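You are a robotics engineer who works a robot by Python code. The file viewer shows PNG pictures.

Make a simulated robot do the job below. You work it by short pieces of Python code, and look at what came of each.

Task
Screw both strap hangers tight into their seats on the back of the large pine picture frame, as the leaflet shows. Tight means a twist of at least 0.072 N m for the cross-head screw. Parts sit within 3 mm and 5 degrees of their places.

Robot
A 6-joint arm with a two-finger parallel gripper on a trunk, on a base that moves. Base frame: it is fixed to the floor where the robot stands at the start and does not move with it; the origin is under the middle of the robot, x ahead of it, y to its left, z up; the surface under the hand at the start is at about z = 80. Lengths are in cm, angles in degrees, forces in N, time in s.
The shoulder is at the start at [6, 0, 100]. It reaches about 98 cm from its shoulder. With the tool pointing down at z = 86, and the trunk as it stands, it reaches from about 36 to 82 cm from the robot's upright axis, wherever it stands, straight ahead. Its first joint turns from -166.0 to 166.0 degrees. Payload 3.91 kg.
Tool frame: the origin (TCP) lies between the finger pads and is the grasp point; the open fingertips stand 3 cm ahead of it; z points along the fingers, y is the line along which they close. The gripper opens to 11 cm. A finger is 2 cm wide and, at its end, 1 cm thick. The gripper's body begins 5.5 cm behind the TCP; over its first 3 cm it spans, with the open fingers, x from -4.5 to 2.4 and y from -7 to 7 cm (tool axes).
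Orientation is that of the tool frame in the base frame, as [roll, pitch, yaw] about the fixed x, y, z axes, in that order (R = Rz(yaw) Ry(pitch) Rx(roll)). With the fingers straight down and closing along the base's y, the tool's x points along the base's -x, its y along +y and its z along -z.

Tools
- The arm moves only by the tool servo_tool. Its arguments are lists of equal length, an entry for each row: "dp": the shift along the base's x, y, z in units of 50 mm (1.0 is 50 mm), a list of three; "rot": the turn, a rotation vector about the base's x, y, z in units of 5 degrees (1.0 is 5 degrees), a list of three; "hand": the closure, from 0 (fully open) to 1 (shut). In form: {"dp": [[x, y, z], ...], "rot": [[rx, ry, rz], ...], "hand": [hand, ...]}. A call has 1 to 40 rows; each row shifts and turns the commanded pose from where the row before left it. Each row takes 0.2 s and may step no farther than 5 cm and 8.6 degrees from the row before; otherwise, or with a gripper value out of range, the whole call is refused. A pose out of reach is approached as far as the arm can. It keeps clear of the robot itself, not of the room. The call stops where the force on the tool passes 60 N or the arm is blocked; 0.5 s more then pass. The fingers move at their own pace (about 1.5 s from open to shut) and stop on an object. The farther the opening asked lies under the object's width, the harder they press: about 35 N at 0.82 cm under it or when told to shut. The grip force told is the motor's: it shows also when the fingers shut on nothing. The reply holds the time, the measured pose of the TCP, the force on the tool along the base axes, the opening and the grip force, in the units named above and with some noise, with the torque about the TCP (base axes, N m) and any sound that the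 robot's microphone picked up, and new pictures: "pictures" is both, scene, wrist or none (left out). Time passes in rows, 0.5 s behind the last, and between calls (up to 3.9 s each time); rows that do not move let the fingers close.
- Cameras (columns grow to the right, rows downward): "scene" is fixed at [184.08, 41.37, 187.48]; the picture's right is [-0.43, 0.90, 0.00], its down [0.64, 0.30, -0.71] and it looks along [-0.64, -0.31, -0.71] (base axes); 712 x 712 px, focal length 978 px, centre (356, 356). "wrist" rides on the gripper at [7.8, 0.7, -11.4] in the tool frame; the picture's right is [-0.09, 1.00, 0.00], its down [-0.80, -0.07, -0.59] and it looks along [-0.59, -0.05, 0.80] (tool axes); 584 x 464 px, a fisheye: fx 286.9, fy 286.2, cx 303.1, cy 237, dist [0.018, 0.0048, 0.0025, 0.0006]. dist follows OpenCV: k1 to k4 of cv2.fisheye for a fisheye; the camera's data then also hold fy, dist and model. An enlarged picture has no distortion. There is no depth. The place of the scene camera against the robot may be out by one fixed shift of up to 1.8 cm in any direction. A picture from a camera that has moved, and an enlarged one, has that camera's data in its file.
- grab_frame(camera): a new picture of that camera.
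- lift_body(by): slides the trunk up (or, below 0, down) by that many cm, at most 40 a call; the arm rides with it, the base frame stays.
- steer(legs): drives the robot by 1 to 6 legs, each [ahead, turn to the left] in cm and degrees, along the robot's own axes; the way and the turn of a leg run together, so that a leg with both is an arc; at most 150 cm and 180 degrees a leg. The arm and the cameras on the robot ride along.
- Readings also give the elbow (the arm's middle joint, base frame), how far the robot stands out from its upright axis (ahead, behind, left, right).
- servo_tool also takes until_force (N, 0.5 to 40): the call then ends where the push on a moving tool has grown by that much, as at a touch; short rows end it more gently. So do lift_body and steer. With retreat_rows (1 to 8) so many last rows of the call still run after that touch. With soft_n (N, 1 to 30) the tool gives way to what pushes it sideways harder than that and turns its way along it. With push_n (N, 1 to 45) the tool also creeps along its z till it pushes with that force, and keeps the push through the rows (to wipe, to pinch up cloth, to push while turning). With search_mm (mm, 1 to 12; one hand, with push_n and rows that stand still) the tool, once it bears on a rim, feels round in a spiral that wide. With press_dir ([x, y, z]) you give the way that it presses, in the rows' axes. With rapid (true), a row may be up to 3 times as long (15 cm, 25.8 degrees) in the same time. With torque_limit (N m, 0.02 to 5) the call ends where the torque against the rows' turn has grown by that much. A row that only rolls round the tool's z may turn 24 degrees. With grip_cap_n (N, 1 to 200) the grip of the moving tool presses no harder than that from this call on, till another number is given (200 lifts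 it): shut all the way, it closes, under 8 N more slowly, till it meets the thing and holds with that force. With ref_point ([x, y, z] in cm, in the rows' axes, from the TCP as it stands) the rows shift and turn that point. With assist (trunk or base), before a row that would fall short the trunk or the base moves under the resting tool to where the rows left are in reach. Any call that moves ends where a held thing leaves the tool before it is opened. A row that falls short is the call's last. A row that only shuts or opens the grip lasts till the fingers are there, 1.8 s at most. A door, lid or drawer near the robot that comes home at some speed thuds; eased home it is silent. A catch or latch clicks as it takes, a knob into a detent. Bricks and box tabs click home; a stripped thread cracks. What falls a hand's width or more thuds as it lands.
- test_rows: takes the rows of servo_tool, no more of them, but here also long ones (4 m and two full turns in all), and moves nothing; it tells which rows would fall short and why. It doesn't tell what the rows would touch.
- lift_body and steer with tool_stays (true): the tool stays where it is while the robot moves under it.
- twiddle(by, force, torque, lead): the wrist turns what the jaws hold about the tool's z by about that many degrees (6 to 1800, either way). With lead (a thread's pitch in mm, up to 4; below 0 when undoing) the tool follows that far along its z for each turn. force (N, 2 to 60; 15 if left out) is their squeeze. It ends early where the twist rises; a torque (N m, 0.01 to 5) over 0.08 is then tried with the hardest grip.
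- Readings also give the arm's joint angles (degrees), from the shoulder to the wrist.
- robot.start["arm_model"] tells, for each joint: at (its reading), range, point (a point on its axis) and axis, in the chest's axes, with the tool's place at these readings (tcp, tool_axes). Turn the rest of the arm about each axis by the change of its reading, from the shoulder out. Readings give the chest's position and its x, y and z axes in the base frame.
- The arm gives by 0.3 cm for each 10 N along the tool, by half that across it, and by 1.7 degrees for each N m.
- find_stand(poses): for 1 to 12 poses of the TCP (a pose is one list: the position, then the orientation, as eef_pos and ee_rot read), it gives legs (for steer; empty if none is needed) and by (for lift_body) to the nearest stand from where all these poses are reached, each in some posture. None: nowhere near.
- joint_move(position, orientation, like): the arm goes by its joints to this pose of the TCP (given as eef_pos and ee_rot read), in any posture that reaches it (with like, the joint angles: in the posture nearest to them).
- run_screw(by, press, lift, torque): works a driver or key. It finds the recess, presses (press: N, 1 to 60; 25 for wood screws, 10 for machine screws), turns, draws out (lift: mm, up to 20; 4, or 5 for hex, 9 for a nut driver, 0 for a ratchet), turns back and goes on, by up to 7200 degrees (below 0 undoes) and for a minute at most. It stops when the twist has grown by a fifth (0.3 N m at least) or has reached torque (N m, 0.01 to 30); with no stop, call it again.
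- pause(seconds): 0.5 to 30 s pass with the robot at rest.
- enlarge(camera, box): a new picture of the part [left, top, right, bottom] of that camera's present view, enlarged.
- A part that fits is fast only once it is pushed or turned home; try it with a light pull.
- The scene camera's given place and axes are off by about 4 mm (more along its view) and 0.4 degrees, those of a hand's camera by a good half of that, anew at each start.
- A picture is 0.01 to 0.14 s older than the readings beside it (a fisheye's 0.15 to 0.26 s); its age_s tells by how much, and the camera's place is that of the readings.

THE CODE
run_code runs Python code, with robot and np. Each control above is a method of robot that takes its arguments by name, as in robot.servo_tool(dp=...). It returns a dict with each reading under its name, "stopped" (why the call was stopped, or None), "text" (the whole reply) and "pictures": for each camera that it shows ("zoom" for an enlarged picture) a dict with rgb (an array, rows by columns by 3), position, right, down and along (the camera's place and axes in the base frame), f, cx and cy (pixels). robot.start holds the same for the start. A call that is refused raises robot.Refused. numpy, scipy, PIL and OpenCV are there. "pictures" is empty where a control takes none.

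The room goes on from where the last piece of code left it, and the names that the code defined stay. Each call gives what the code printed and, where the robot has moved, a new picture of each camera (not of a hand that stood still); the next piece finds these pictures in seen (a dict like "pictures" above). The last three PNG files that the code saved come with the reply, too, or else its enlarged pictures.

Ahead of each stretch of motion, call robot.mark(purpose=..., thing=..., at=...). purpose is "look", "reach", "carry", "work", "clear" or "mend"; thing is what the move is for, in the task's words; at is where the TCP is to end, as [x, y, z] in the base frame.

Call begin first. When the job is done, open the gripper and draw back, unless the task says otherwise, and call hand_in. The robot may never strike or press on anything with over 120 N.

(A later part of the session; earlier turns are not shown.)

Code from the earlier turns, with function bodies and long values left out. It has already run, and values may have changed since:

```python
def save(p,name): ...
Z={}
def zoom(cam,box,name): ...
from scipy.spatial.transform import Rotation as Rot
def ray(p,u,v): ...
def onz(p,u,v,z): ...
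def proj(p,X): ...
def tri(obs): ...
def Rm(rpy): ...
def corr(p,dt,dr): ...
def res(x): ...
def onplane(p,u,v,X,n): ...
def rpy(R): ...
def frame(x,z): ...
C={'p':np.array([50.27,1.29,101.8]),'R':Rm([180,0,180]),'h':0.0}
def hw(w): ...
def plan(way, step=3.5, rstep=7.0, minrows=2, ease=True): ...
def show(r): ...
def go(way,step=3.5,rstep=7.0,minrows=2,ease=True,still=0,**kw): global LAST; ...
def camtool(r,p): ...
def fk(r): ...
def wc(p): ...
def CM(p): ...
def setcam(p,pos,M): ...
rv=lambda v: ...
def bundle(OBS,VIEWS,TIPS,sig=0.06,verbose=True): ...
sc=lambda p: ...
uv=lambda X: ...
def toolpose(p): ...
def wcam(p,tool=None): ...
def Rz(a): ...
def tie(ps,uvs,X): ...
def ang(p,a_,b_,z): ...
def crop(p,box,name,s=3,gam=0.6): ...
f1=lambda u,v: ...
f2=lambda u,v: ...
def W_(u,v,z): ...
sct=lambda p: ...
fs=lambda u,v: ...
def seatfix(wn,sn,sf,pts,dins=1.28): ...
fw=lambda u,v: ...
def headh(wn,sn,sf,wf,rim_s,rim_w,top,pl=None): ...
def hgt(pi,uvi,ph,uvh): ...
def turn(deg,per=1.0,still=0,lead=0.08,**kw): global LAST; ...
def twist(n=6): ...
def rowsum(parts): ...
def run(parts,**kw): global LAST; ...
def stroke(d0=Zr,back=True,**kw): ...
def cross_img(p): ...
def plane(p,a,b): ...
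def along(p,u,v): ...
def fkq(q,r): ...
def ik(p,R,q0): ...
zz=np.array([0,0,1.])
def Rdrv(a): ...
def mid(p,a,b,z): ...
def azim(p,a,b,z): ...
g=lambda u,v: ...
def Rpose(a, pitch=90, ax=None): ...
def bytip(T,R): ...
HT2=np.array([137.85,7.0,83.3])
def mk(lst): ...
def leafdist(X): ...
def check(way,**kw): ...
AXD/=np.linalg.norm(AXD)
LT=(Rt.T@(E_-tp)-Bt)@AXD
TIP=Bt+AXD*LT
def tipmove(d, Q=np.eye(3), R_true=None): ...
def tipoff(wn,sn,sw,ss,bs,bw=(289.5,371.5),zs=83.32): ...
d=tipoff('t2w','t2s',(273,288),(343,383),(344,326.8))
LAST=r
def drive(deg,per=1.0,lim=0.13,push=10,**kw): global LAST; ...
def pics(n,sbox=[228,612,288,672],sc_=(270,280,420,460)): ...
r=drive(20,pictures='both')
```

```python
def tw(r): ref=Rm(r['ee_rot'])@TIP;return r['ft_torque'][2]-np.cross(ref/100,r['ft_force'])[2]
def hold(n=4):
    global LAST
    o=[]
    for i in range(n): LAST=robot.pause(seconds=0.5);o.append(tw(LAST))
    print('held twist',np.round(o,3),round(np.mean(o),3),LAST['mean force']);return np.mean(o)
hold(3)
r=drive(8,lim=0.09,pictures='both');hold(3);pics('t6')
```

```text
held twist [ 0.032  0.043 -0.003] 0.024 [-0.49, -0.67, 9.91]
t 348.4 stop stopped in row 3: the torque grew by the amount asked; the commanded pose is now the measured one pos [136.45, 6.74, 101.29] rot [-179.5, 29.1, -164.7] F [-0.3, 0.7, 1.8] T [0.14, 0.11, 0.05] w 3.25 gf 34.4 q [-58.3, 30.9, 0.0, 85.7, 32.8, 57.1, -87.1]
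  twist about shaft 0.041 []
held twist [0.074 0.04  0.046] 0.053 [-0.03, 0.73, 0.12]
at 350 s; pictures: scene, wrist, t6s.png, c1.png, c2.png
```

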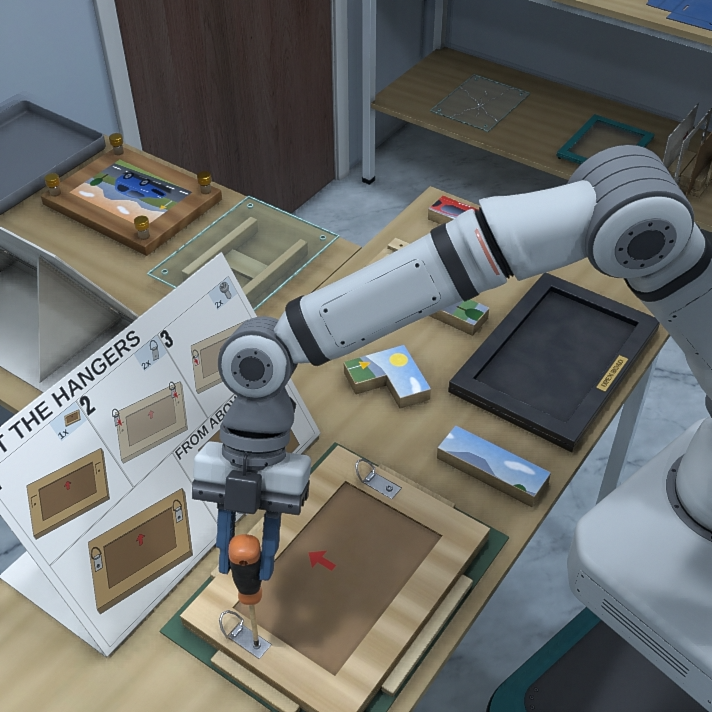

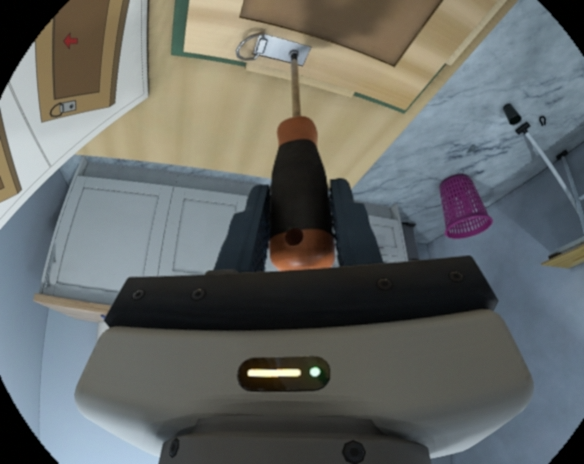

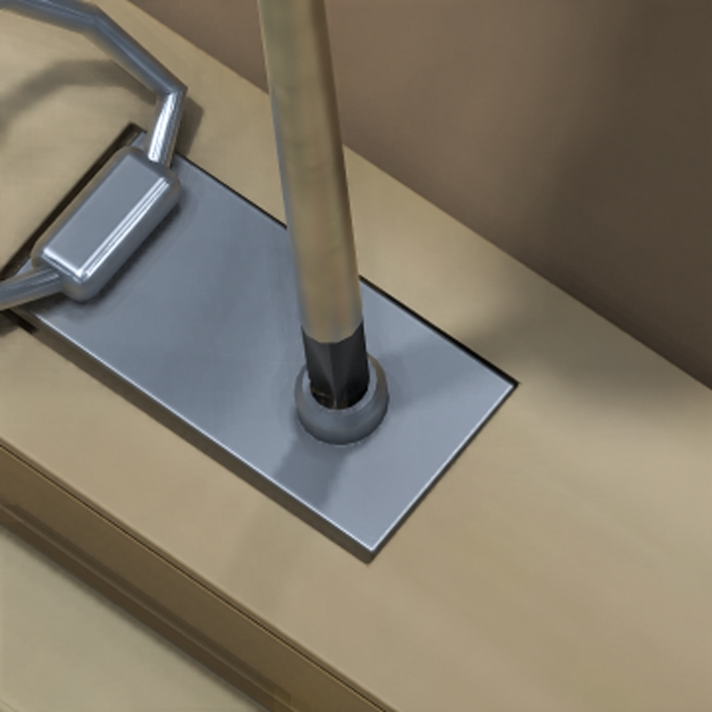

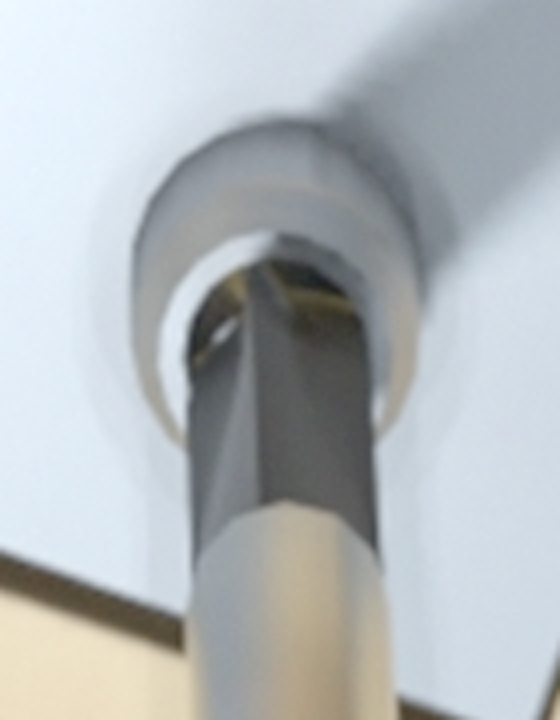

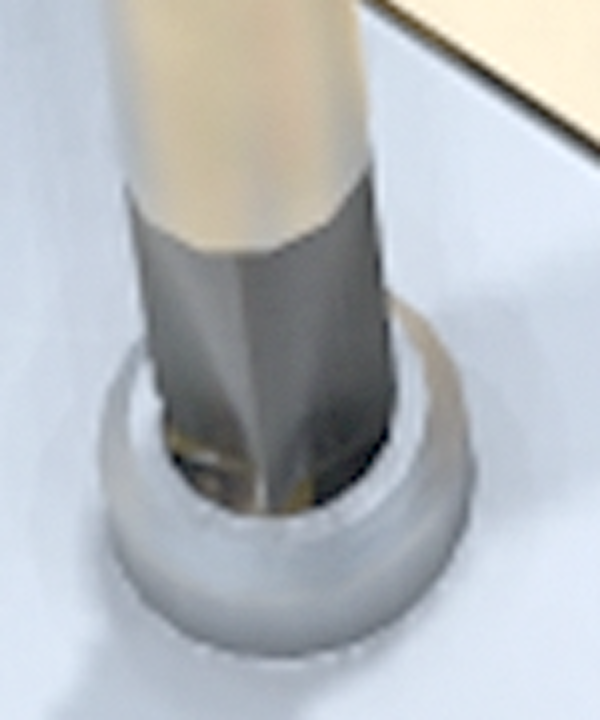

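```python
def drive(deg,per=1.0,lim=0.13,push=10,pre=0,**kw):
    global LAST
    n=int(round(deg/per));ref=Rm(LAST['ee_rot'])@TIP
    r=robot.servo_tool(dp=[[0,0,0]]*(n+pre),rot=[[0,0,0]]*pre+[[0,0,-per/5]]*n,hand=[1.0]*(n+pre),push_n=push,press_dir=[0,0,-1],ref_point=ref.tolist(),torque_limit=lim,**kw);LAST=r;show(r)
    print('  twist about shaft',round(tw(r),3),[k for k in r if k not in robot.start and k not in('mean force',)])
    C.update(p=np.array(r['eef_pos']),R=Rm(r['ee_rot']));return r
r=drive(25,lim=0.12,pre=4,pictures='both');pics('t7')
```

```text
t 359.2 stop None pos [136.44, 7.29, 101.23] rot [-179.5, 29.4, 170.8] F [-0.3, 0.5, 8.8] T [0.08, -0.02, 0.15] w 3.25 gf 34.3 q [-60.9, 25.7, 0.0, 94.5, 29.9, 41.2, -62.5]
  twist about shaft 0.145 ["joints allow a turn about the tool's z of"]
at 359 s; pictures: scene, wrist, t7s.png, c1.png, c2.png
```

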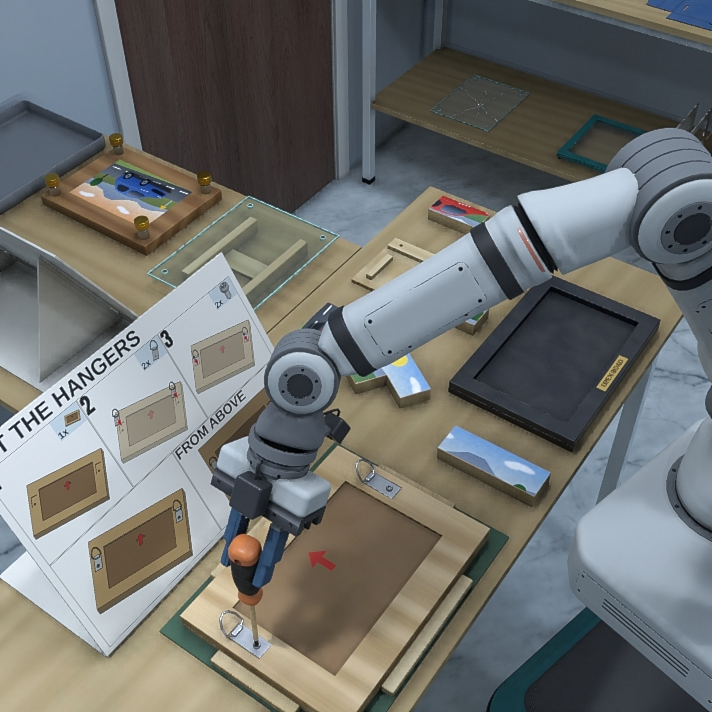

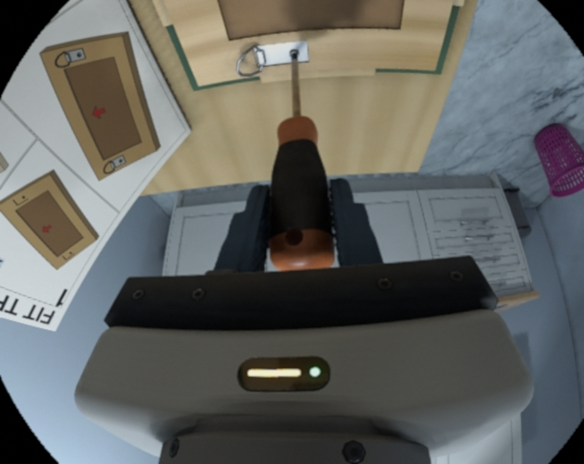

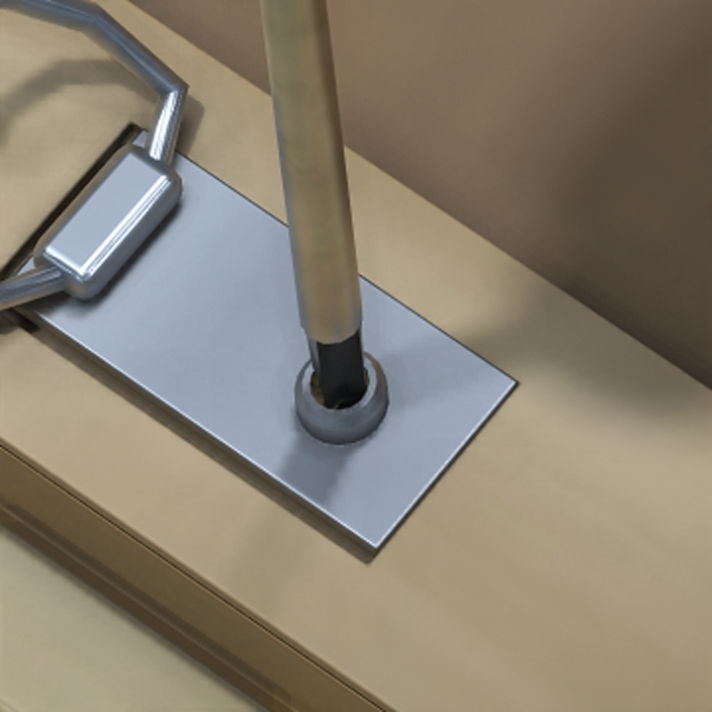

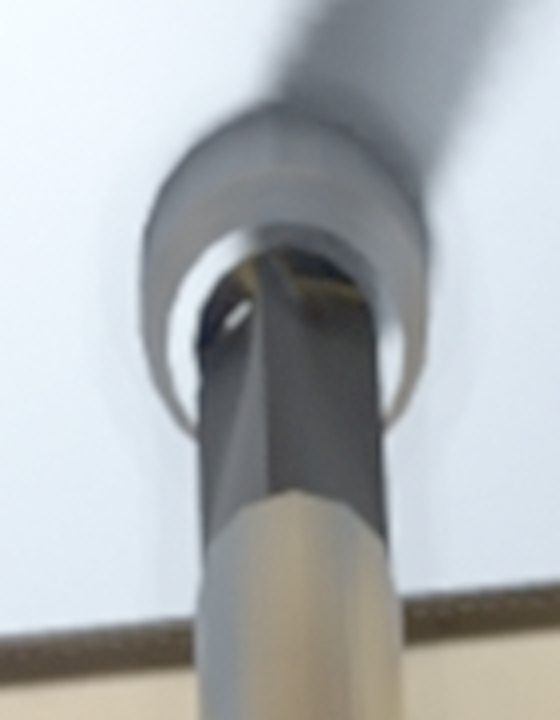

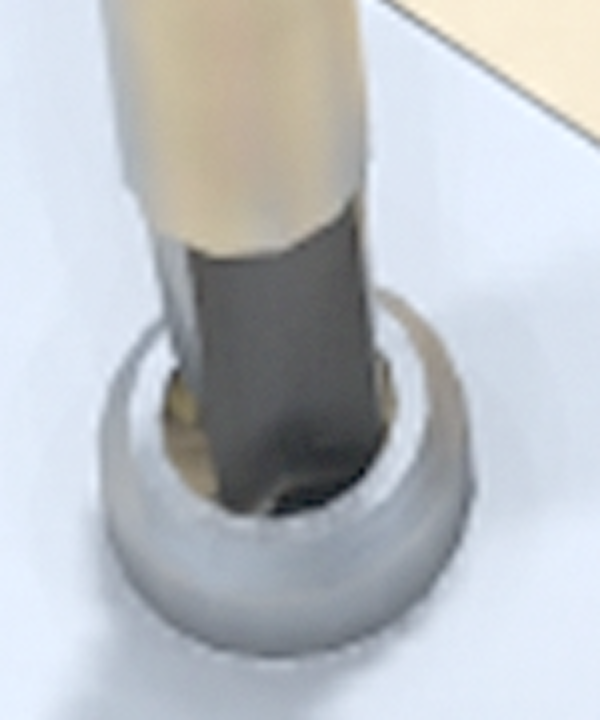

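```python
hold(2)
tp,Rt=toolpose(Z['t7w'])
C['R']=Rot.from_matrix([Rm(r['ee_rot']),Rm(LAST['ee_rot']),Rt]).mean().as_matrix();C['p']=(np.array(r['eef_pos'])+LAST['eef_pos']+tp)/3-[0,0,0.22]
p=sct(Z['s38b']);HT1=onz(p,415+322/6,400+252/6,83.3);print(HT1)
g=lambda u,v:(415+u/6,400+v/6);print('slots',azim(p,g(310,372),g(345,135),83.3),azim(p,g(175,235),g(470,272),83.3))
A1=-178
t0=C['p']+C['R']@TIP;print(t0)
way=[tipmove([0,0,0.8]),tipmove([0,0,2.2])]+mk([(HT2+[-4,0.6,3.6],Rpose(-187)),(HT1+[3,-0.5,3.4],Rpose(A1)),(HT1+[0.2,0,1.8],Rpose(A1)),(HT1+[0,0,0.7],Rpose(A1))])
check(way,step=2.5,rstep=6)
```

```text
held twist [0.067 0.041] 0.054 [-0.27, 1.0, 9.3]
[110.664  11.519  83.3  ]
slots -162.54612627855764 106.62059144988774
[137.759   6.868  82.917]
(np.float64(15.0), np.float64(84.2), [-61.0, 25.0, 0.0, 94.0, 30.0, 42.0, -62.0], 0.0)
(np.float64(16.2), np.float64(87.4), [-57.0, 20.0, 0.0, 97.0, 30.0, 48.0, -67.0], 0.0)
(np.float64(16.2), np.float64(87.3), [-50.0, 15.0, 0.0, 105.0, 33.0, 50.0, -79.0], 0.0)
(np.float64(16.2), np.float64(87.3), [-42.0, 10.0, 0.0, 111.0, 34.0, 54.0, -90.0], 0.0)
(np.float64(15.8), np.float64(86.3), [-34.0, 8.0, 0.0, 116.0, 34.0, 57.0, -101.0], 0.0)
(np.float64(15.2), np.float64(84.5), [-32.0, 9.0, 0.0, 118.0, 35.0, 56.0, -104.0], 0.0)
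15 every row is in reach
at 360 s; pictures: scene, wrist
```

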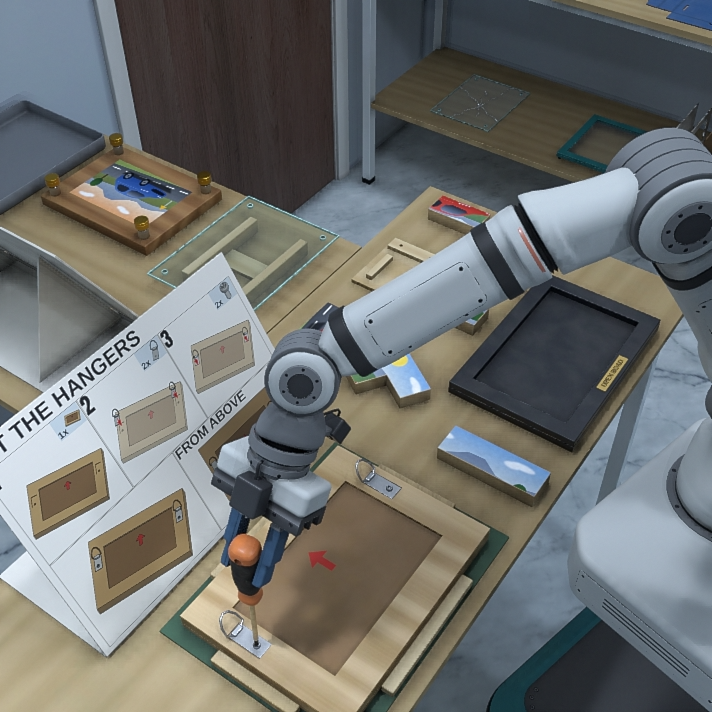

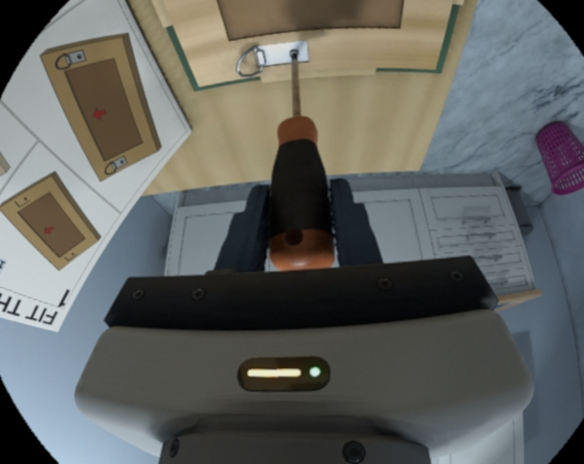

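```python
robot.mark(purpose='carry',thing='screwdriver',at=way[-1][0].tolist())
r=go([way[0]],step=0.4,ease=False)
r=go(way[1:],step=2.5,rstep=6,still=2,pictures='both')
SB1=[358,455,418,515]
zoom('wrist',[265,25,325,85],'u1w');zoom('scene',SB1,'u1s');zoom('scene',[215,600,285,670],'fin2')
```

```text
t 361.1 stop None pos [136.58, 7.23, 101.34] rot [-179.7, 28.9, 170.5] F [-0.3, 0.3, -6.5] T [0.08, 0.04, 0.09] w 3.25 gf 34.0 q [-61.1, 25.8, 0.0, 94.0, 29.2, 41.7, -61.6]
  err [ 0.126 -0.028 -0.485] [0.271 0.506 0.01 ]
t 364.5 stop None pos [109.83, 11.41, 101.73] rot [179.7, 28.1, -178.1] F [0.3, -0.1, -0.7] T [0.0, 0.01, 0.0] w 3.25 gf 34.0 q [-32.7, 8.8, 0.0, 117.9, 34.7, 55.0, -103.2]
  err [ 0.295 -0.066 -0.395] [ 0.155  0.648 -0.004]
at 365 s; pictures: scene, wrist, u1w.png, u1s.png, fin2.png
```

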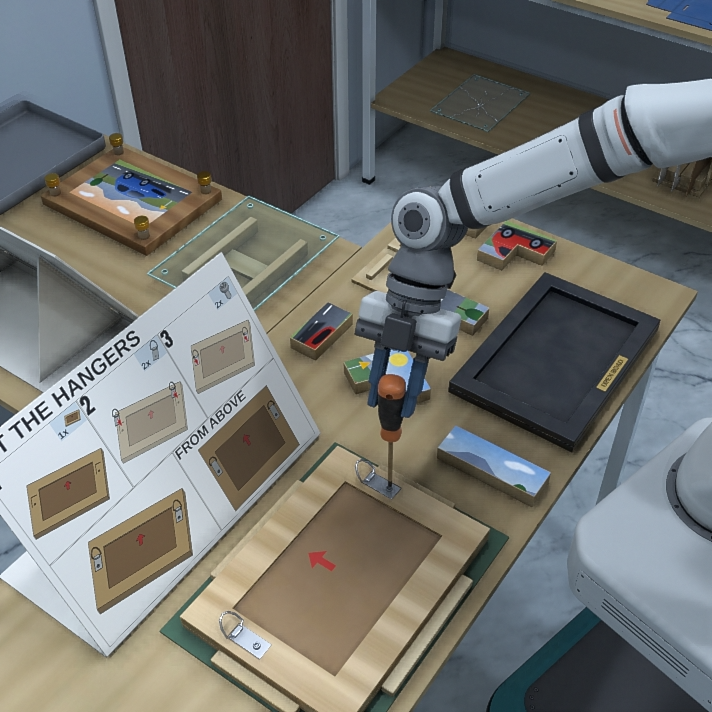

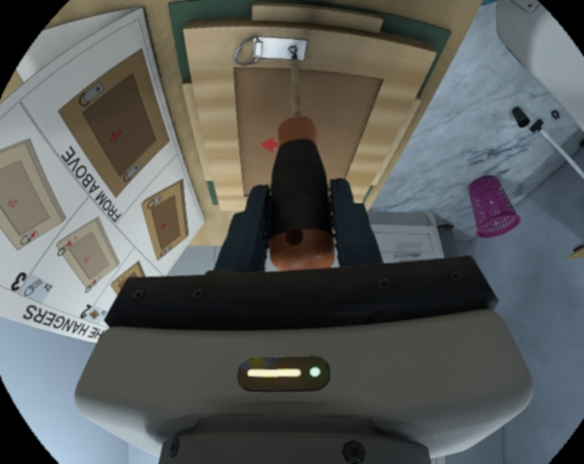

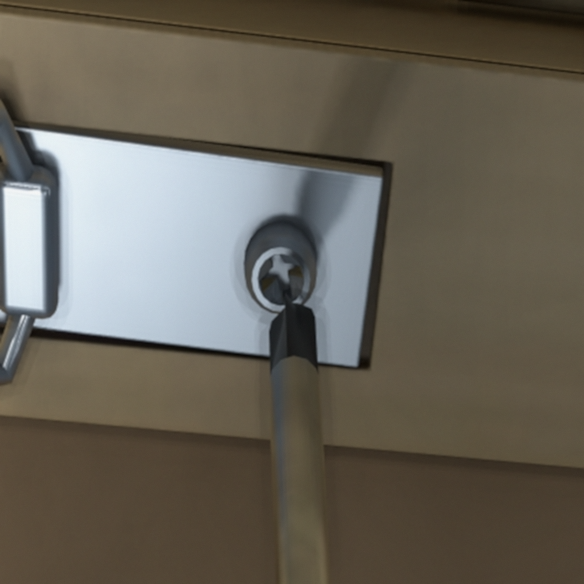

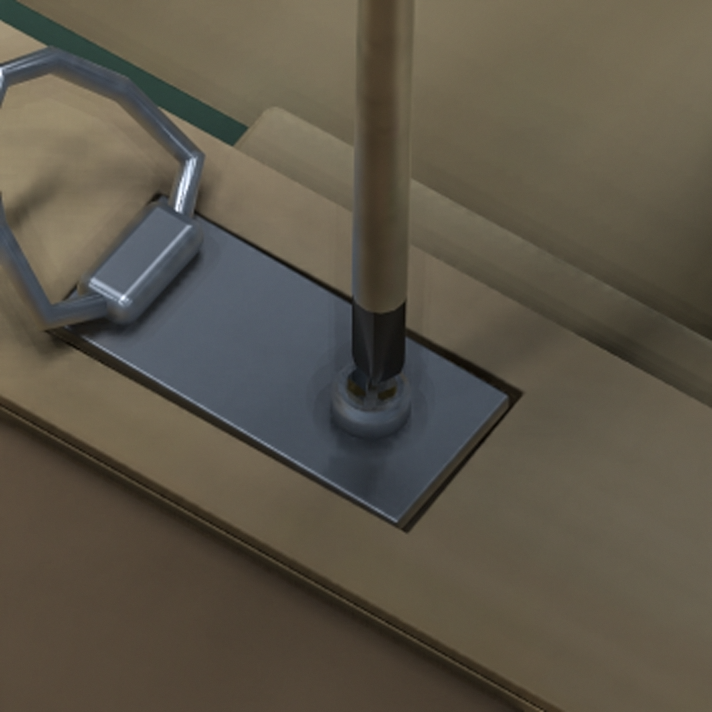

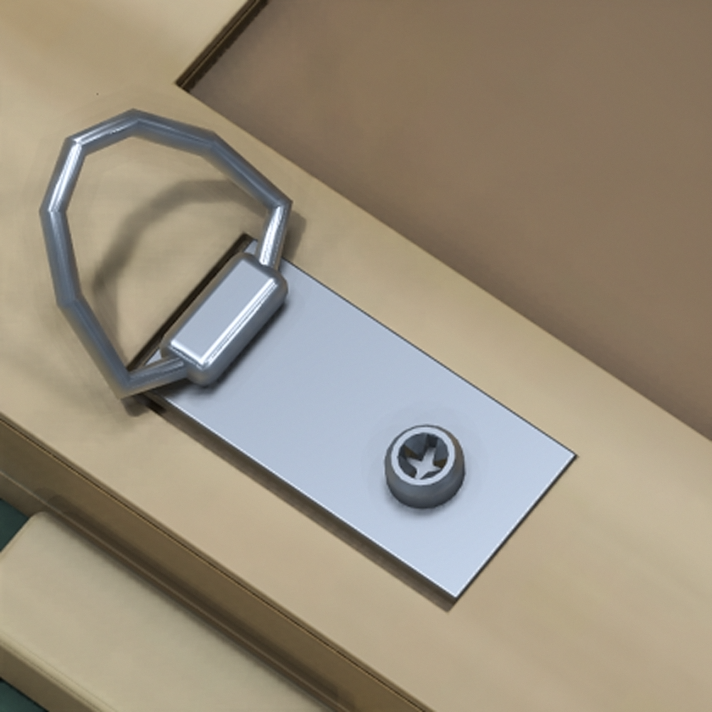

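```python
crop(Z['u1w'],(220,210,360,400),'c1',s=4);crop(Z['u1s'],(300,270,450,450),'c2',s=4)
print(tri([(sct(Z['u1s']),371,382),(wcam(Z['u1w']),280,280)]))
d=tipoff('u1w','u1s',(280,280),(371,382),(379,302),bw=(294,368.5))
```

```text
(array([110.54 ,  11.486,  83.128]), [0.048, 0.048])
screw [110.427  11.536  83.32 ] base [110.55   11.648  84.96 ] [0.002, 0.002] in tool [ 7.204  0.04  15.281] axis [-0.012  0.    -1.   ] screw-end [-0.109 -0.112 -0.497]
at 365 s; pictures: c1.png, c2.png
```

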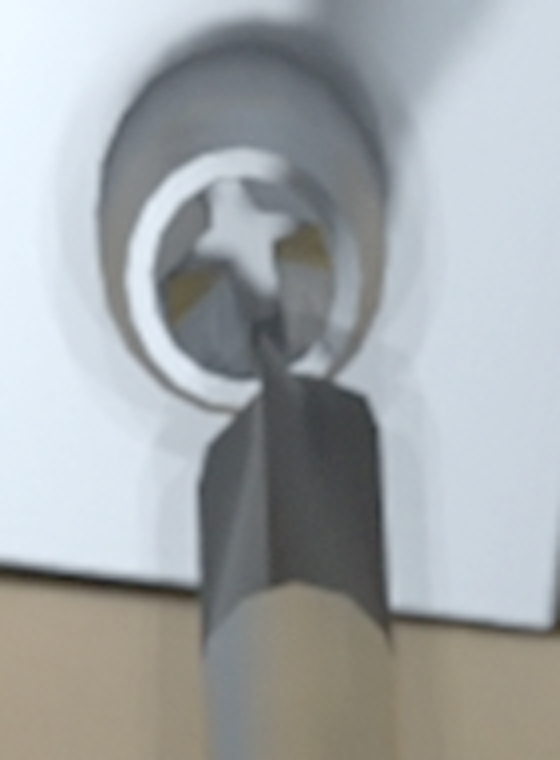

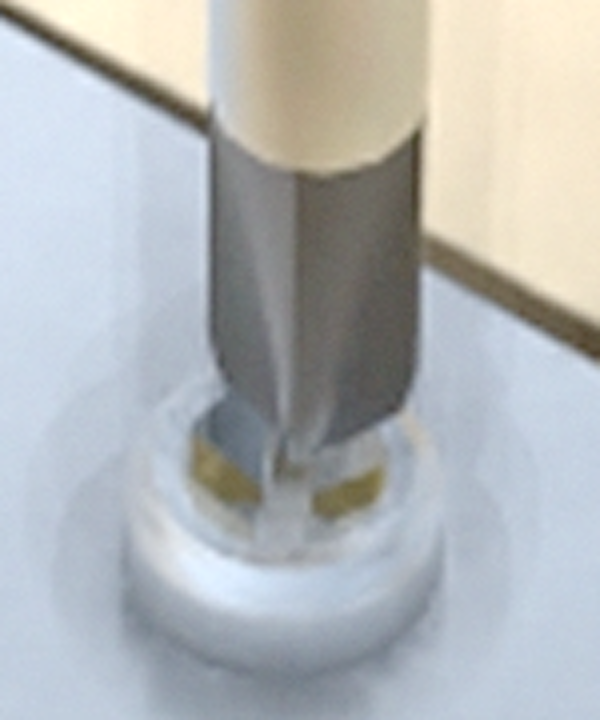

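```python
robot.mark(purpose='work',thing='screwdriver on the first cross-head screw',at=(np.array(LAST['eef_pos'])+d).tolist())
Q=rv(np.degrees(np.cross([-0.012,0,-1],-zz)))
r=go([tipmove([d[0],d[1],-0.2],Q)],step=0.15,rstep=0.5,ease=False,still=2,pictures='both')
zoom('wrist',[265,25,325,85],'u2w');zoom('scene',SB1,'u2s');crop(Z['u2w'],(220,210,360,400),'c1',s=4);crop(Z['u2s'],(300,270,450,450),'c2',s=4)
```

```text
t 365.8 stop None pos [109.22, 11.44, 101.5] rot [179.9, 29.1, -178.2] F [0.3, -0.4, -1.0] T [0.0, 0.06, 0.01] w 3.25 gf 34.5 q [-31.5, 9.0, 0.0, 118.2, 36.1, 55.3, -105.3]
  err [ 0.012  0.076 -0.41 ] [ 0.014  0.33  -0.199]
at 366 s; pictures: scene, wrist, u2s.png, c1.png, c2.png
```

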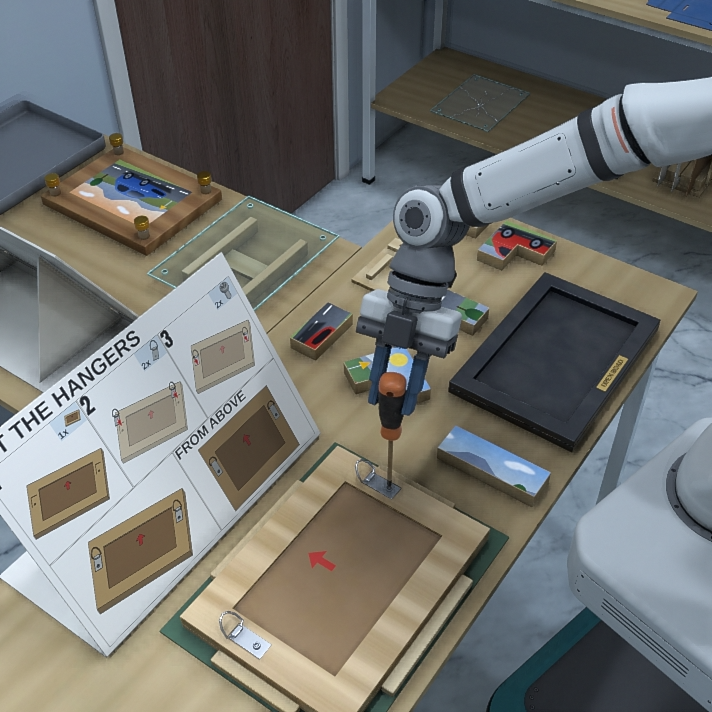

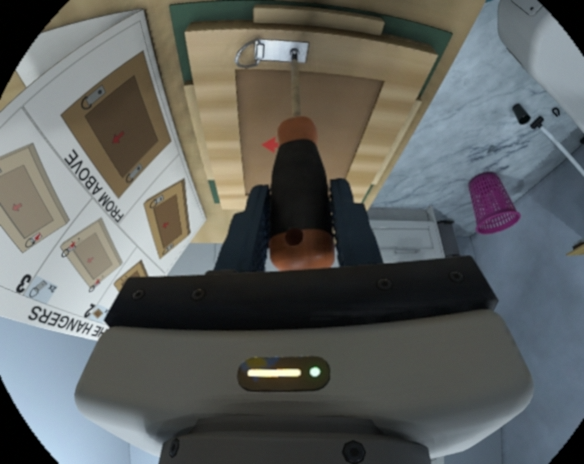

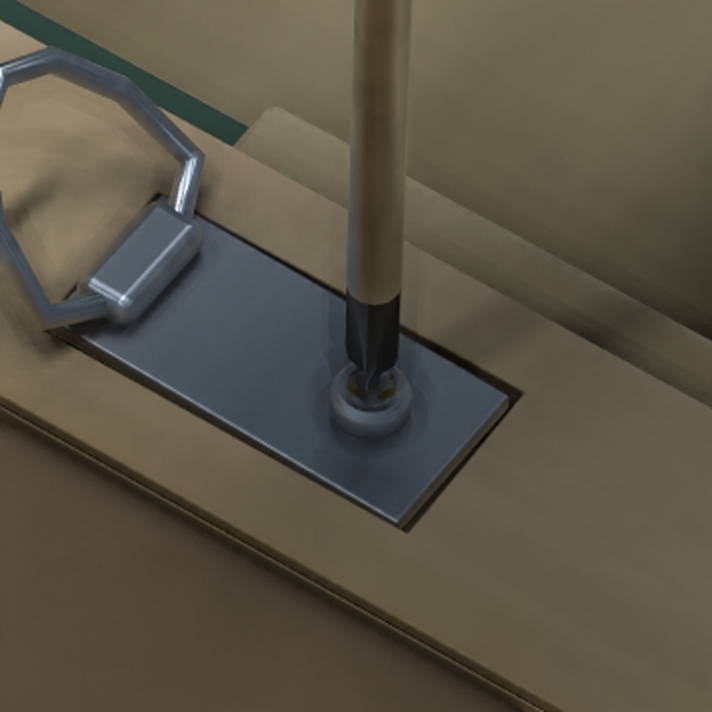

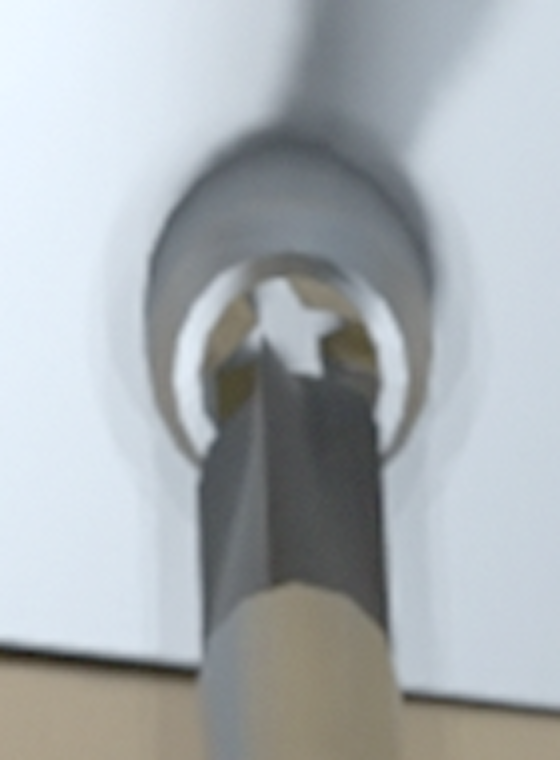

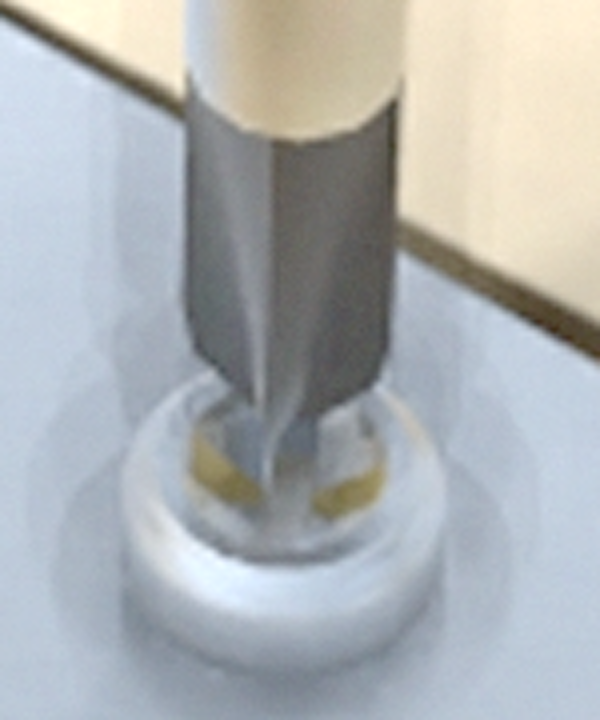

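```python
d=tipoff('u2w','u2s',(220+290/4,210+378/4),(371,382),(300+294/4,270+78/4+4),bw=(294,368.5))
assert np.hypot(d[0],d[1])<0.3
r=go([tipmove([d[0]*0.8,d[1]*0.8,0]),tipmove([d[0]*0.8,d[1]*0.8,d[2]-0.6])],step=0.1,ease=False,until_force=4,pictures='both')
def pics1(n):
    zoom('wrist',[265,25,325,85],n+'w');zoom('scene',SB1,n+'s');crop(Z[n+'w'],(220,230,360,410),'c1',s=4);crop(Z[n+'s'],(300,270,450,450),'c2',s=4)
pics1('u3')
```

```text
screw [110.355  11.578  83.32 ] base [110.261  11.543  84.774] [0.014, 0.014] in tool [ 7.204  0.036 15.083] axis [ 0.006  0.    -1.   ] screw-end [ 0.087  0.034 -0.311]
t 367.9 stop stopped in row 8: the force on the tool changed by as much as was asked; the commanded pose now lies on the row's line, as far along as the tool got pos [109.33, 11.43, 101.12] rot [179.8, 29.2, -178.3] F [-0.1, -0.3, 0.9] T [0.01, -0.03, 0.01] w 3.25 gf 34.4 q [-31.7, 9.4, 0.0, 118.5, 36.4, 54.8, -105.6]
clock: 367.9
eef_pos: [109.33, 11.43, 101.12]
ee_rot: [179.8, 29.2, -178.3]
ft_force: [-0.1, -0.3, 0.9]
ft_torque: [0.01, -0.03, 0.01]
grip_width: 3.25
grip_force: 34.4
joint angles: [-31.7, 9.4, 0.0, 118.5, 36.4, 54.8, -105.6]
elbow: [95.05, 42.27, 138.89]
joints allow a turn about the tool's z of: [270.0, -60.0]
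trunk travel left (down, up): [-42.5, 18.5]
robot x, y, heading: [95.77, 57.89, -113.6]
stands out: [46.6, 26.0, 34.1, 26.3]
chest position: [95.7, 57.76, 100.03]
chest axes: [[-0.3964, -0.9181, -0.0001], [0.9181, -0.3964, -0.0001], [0.0, -0.0001, 1.0]]
stopped in row 8: the force on the tool changed by as much as was asked; the commanded pose now lies on the row's line, as far along as the tool got
  err [0. 0. 0.] [0. 0. 0.]
at 368 s; pictures: scene, wrist, u3s.png, c1.png, c2.png
```

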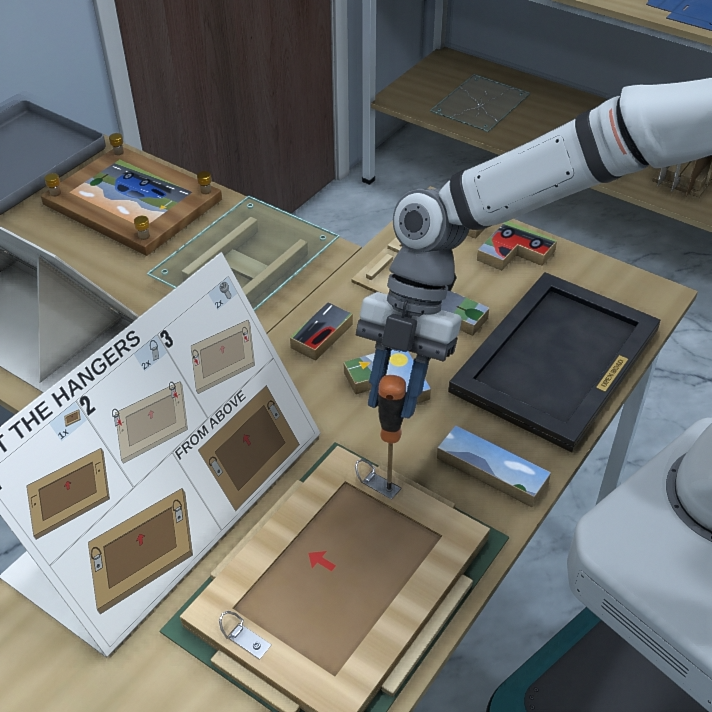

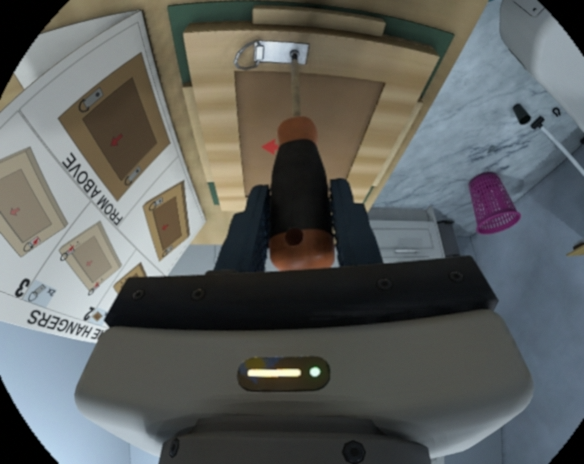

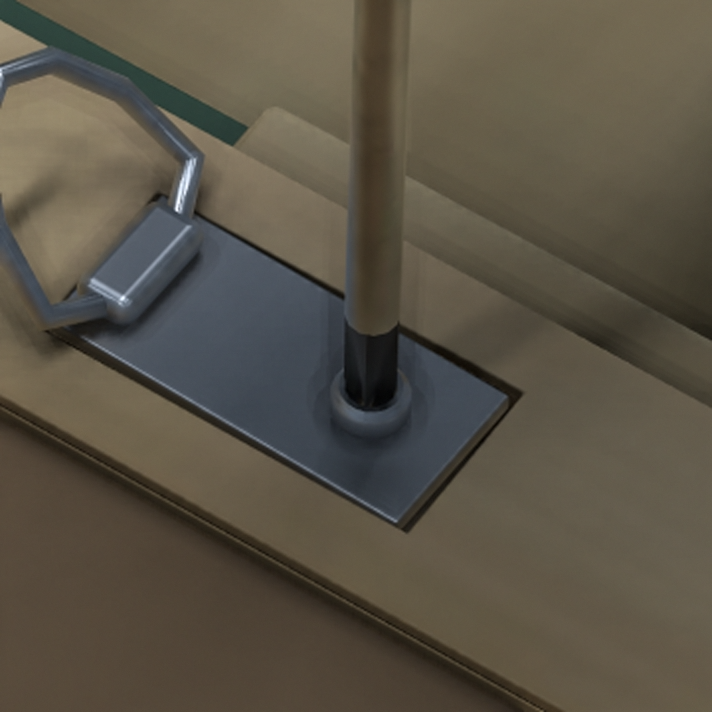

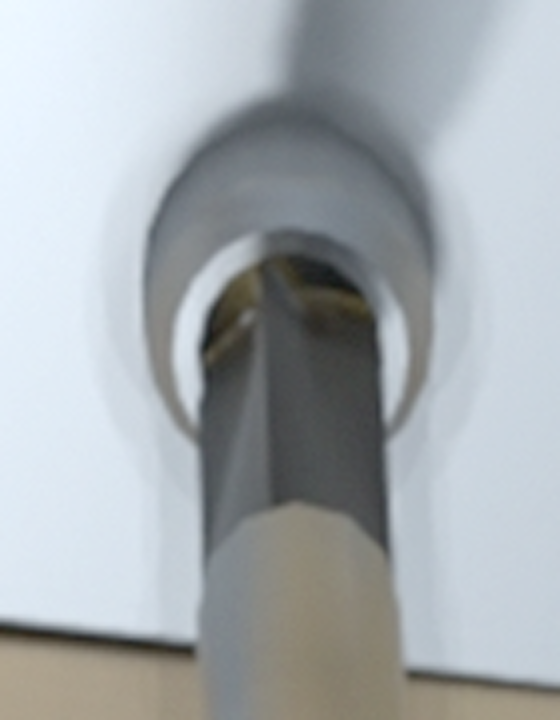

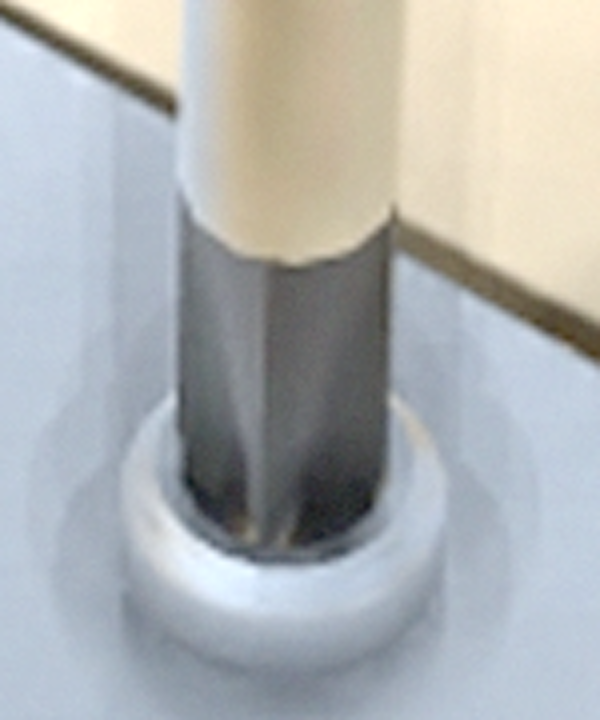

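```python
r=drive(36,lim=0.14,pre=4,pictures='both');print(r['text']);pics1('u4')
```

```text
t 370.2 stop stopped in row 9: the torque grew by the amount asked; the commanded pose is now the measured one pos [109.26, 11.42, 101.29] rot [179.9, 29.4, 178.7] F [-0.2, 0.4, 1.7] T [0.12, 0.07, -0.01] w 3.25 gf 34.0 q [-31.6, 8.5, 0.0, 119.6, 37.3, 53.1, -103.8]
  twist about shaft -0.015 ["joints allow a turn about the tool's z of", 'stopped in row 9']
clock: 370.2
eef_pos: [109.26, 11.42, 101.29]
ee_rot: [179.9, 29.4, 178.7]
ft_force: [-0.2, 0.4, 1.7]
ft_torque: [0.12, 0.07, -0.01]
grip_width: 3.25
grip_force: 34.0
joint angles: [-31.6, 8.5, 0.0, 119.6, 37.3, 53.1, -103.8]
elbow: [94.71, 42.45, 139.03]
joints allow a turn about the tool's z of: [270.0, -60.0]
trunk travel left (down, up): [-42.5, 18.5]
robot x, y, heading: [95.77, 57.89, -113.6]
stands out: [46.0, 26.0, 33.9, 26.3]
chest position: [95.71, 57.77, 100.02]
chest axes: [[-0.3964, -0.9181, 0.0001], [0.9181, -0.3964, -0.0001], [0.0001, 0.0001, 1.0]]
stopped in row 9: the torque grew by the amount asked; the commanded pose is now the measured one
at 370 s; pictures: scene, wrist, u4s.png, c1.png, c2.png
```

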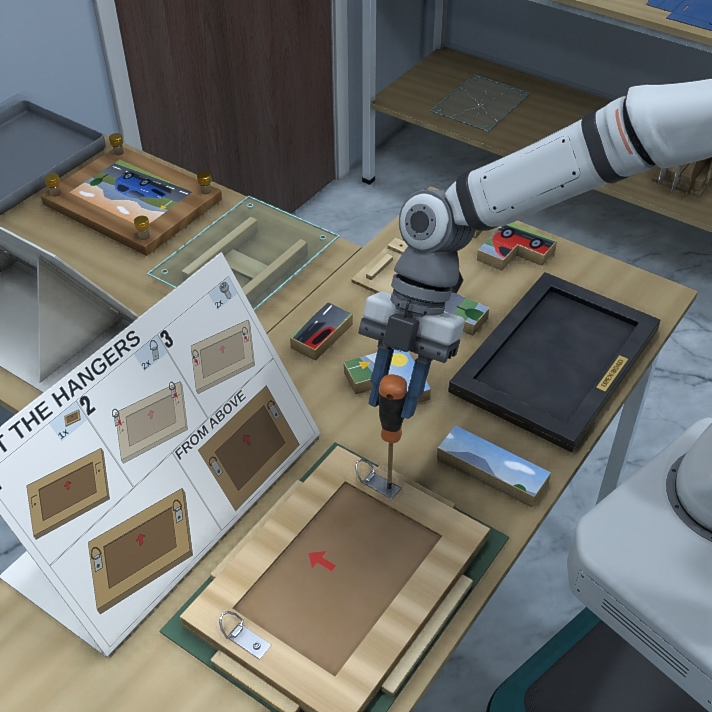

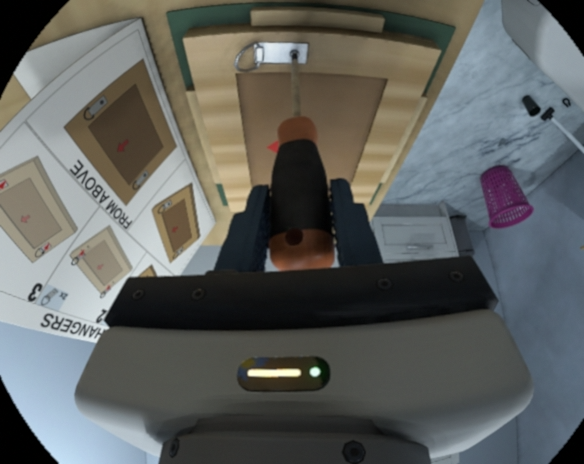

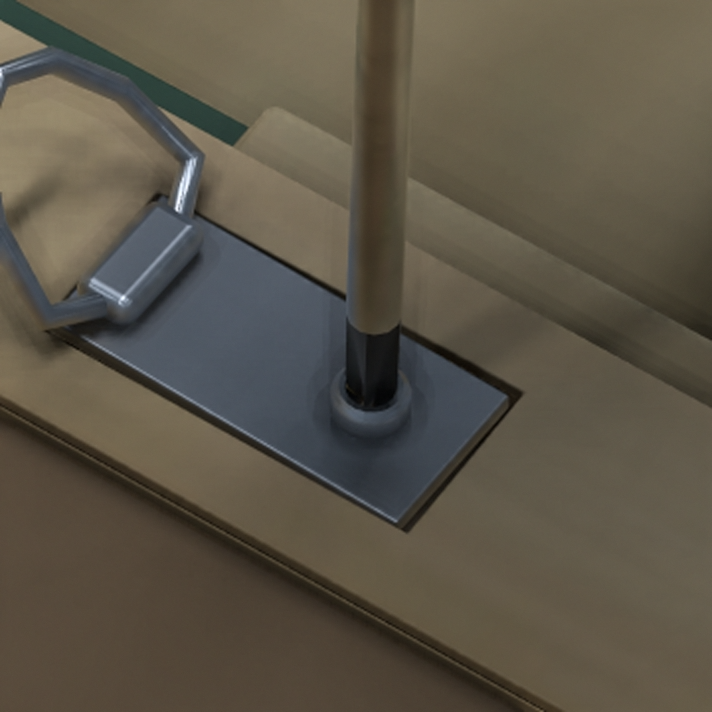

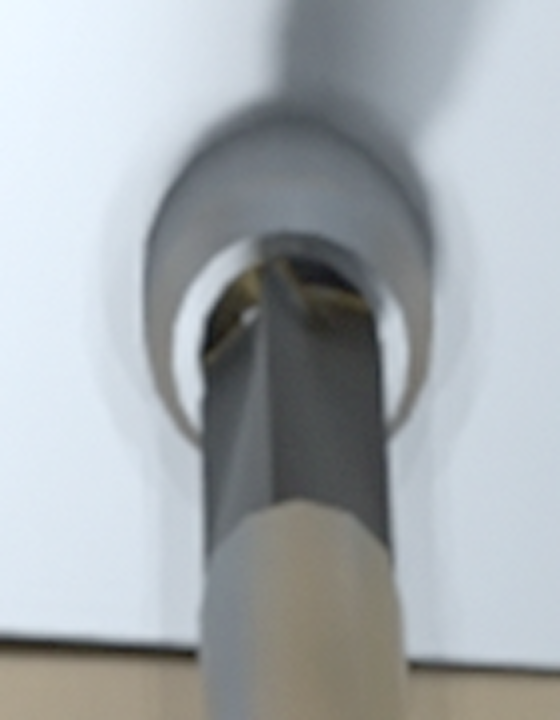

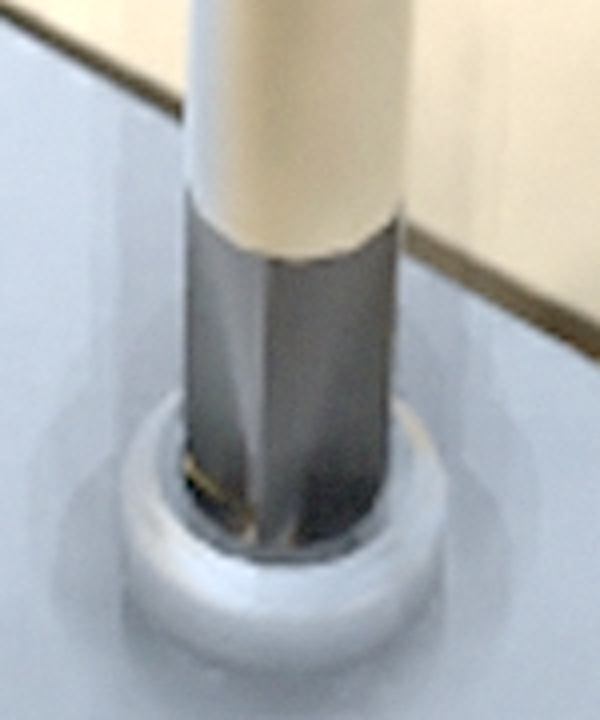

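```python
r=drive(20,lim=0.19,pre=4,pictures='both');pics1('u5')
```

```text
t 377.8 stop stopped in row 22: the torque grew by the amount asked; the commanded pose is now the measured one pos [109.32, 11.67, 101.15] rot [179.4, 29.3, 162.0] F [-0.7, 0.4, -0.6] T [0.06, 0.03, -0.02] w 3.25 gf 34.5 q [-32.9, 5.0, 0.0, 124.1, 39.2, 44.1, -89.7]
  twist about shaft -0.023 ["joints allow a turn about the tool's z of", 'stopped in row 22']
at 378 s; pictures: scene, wrist, u5s.png, c1.png, c2.png
```

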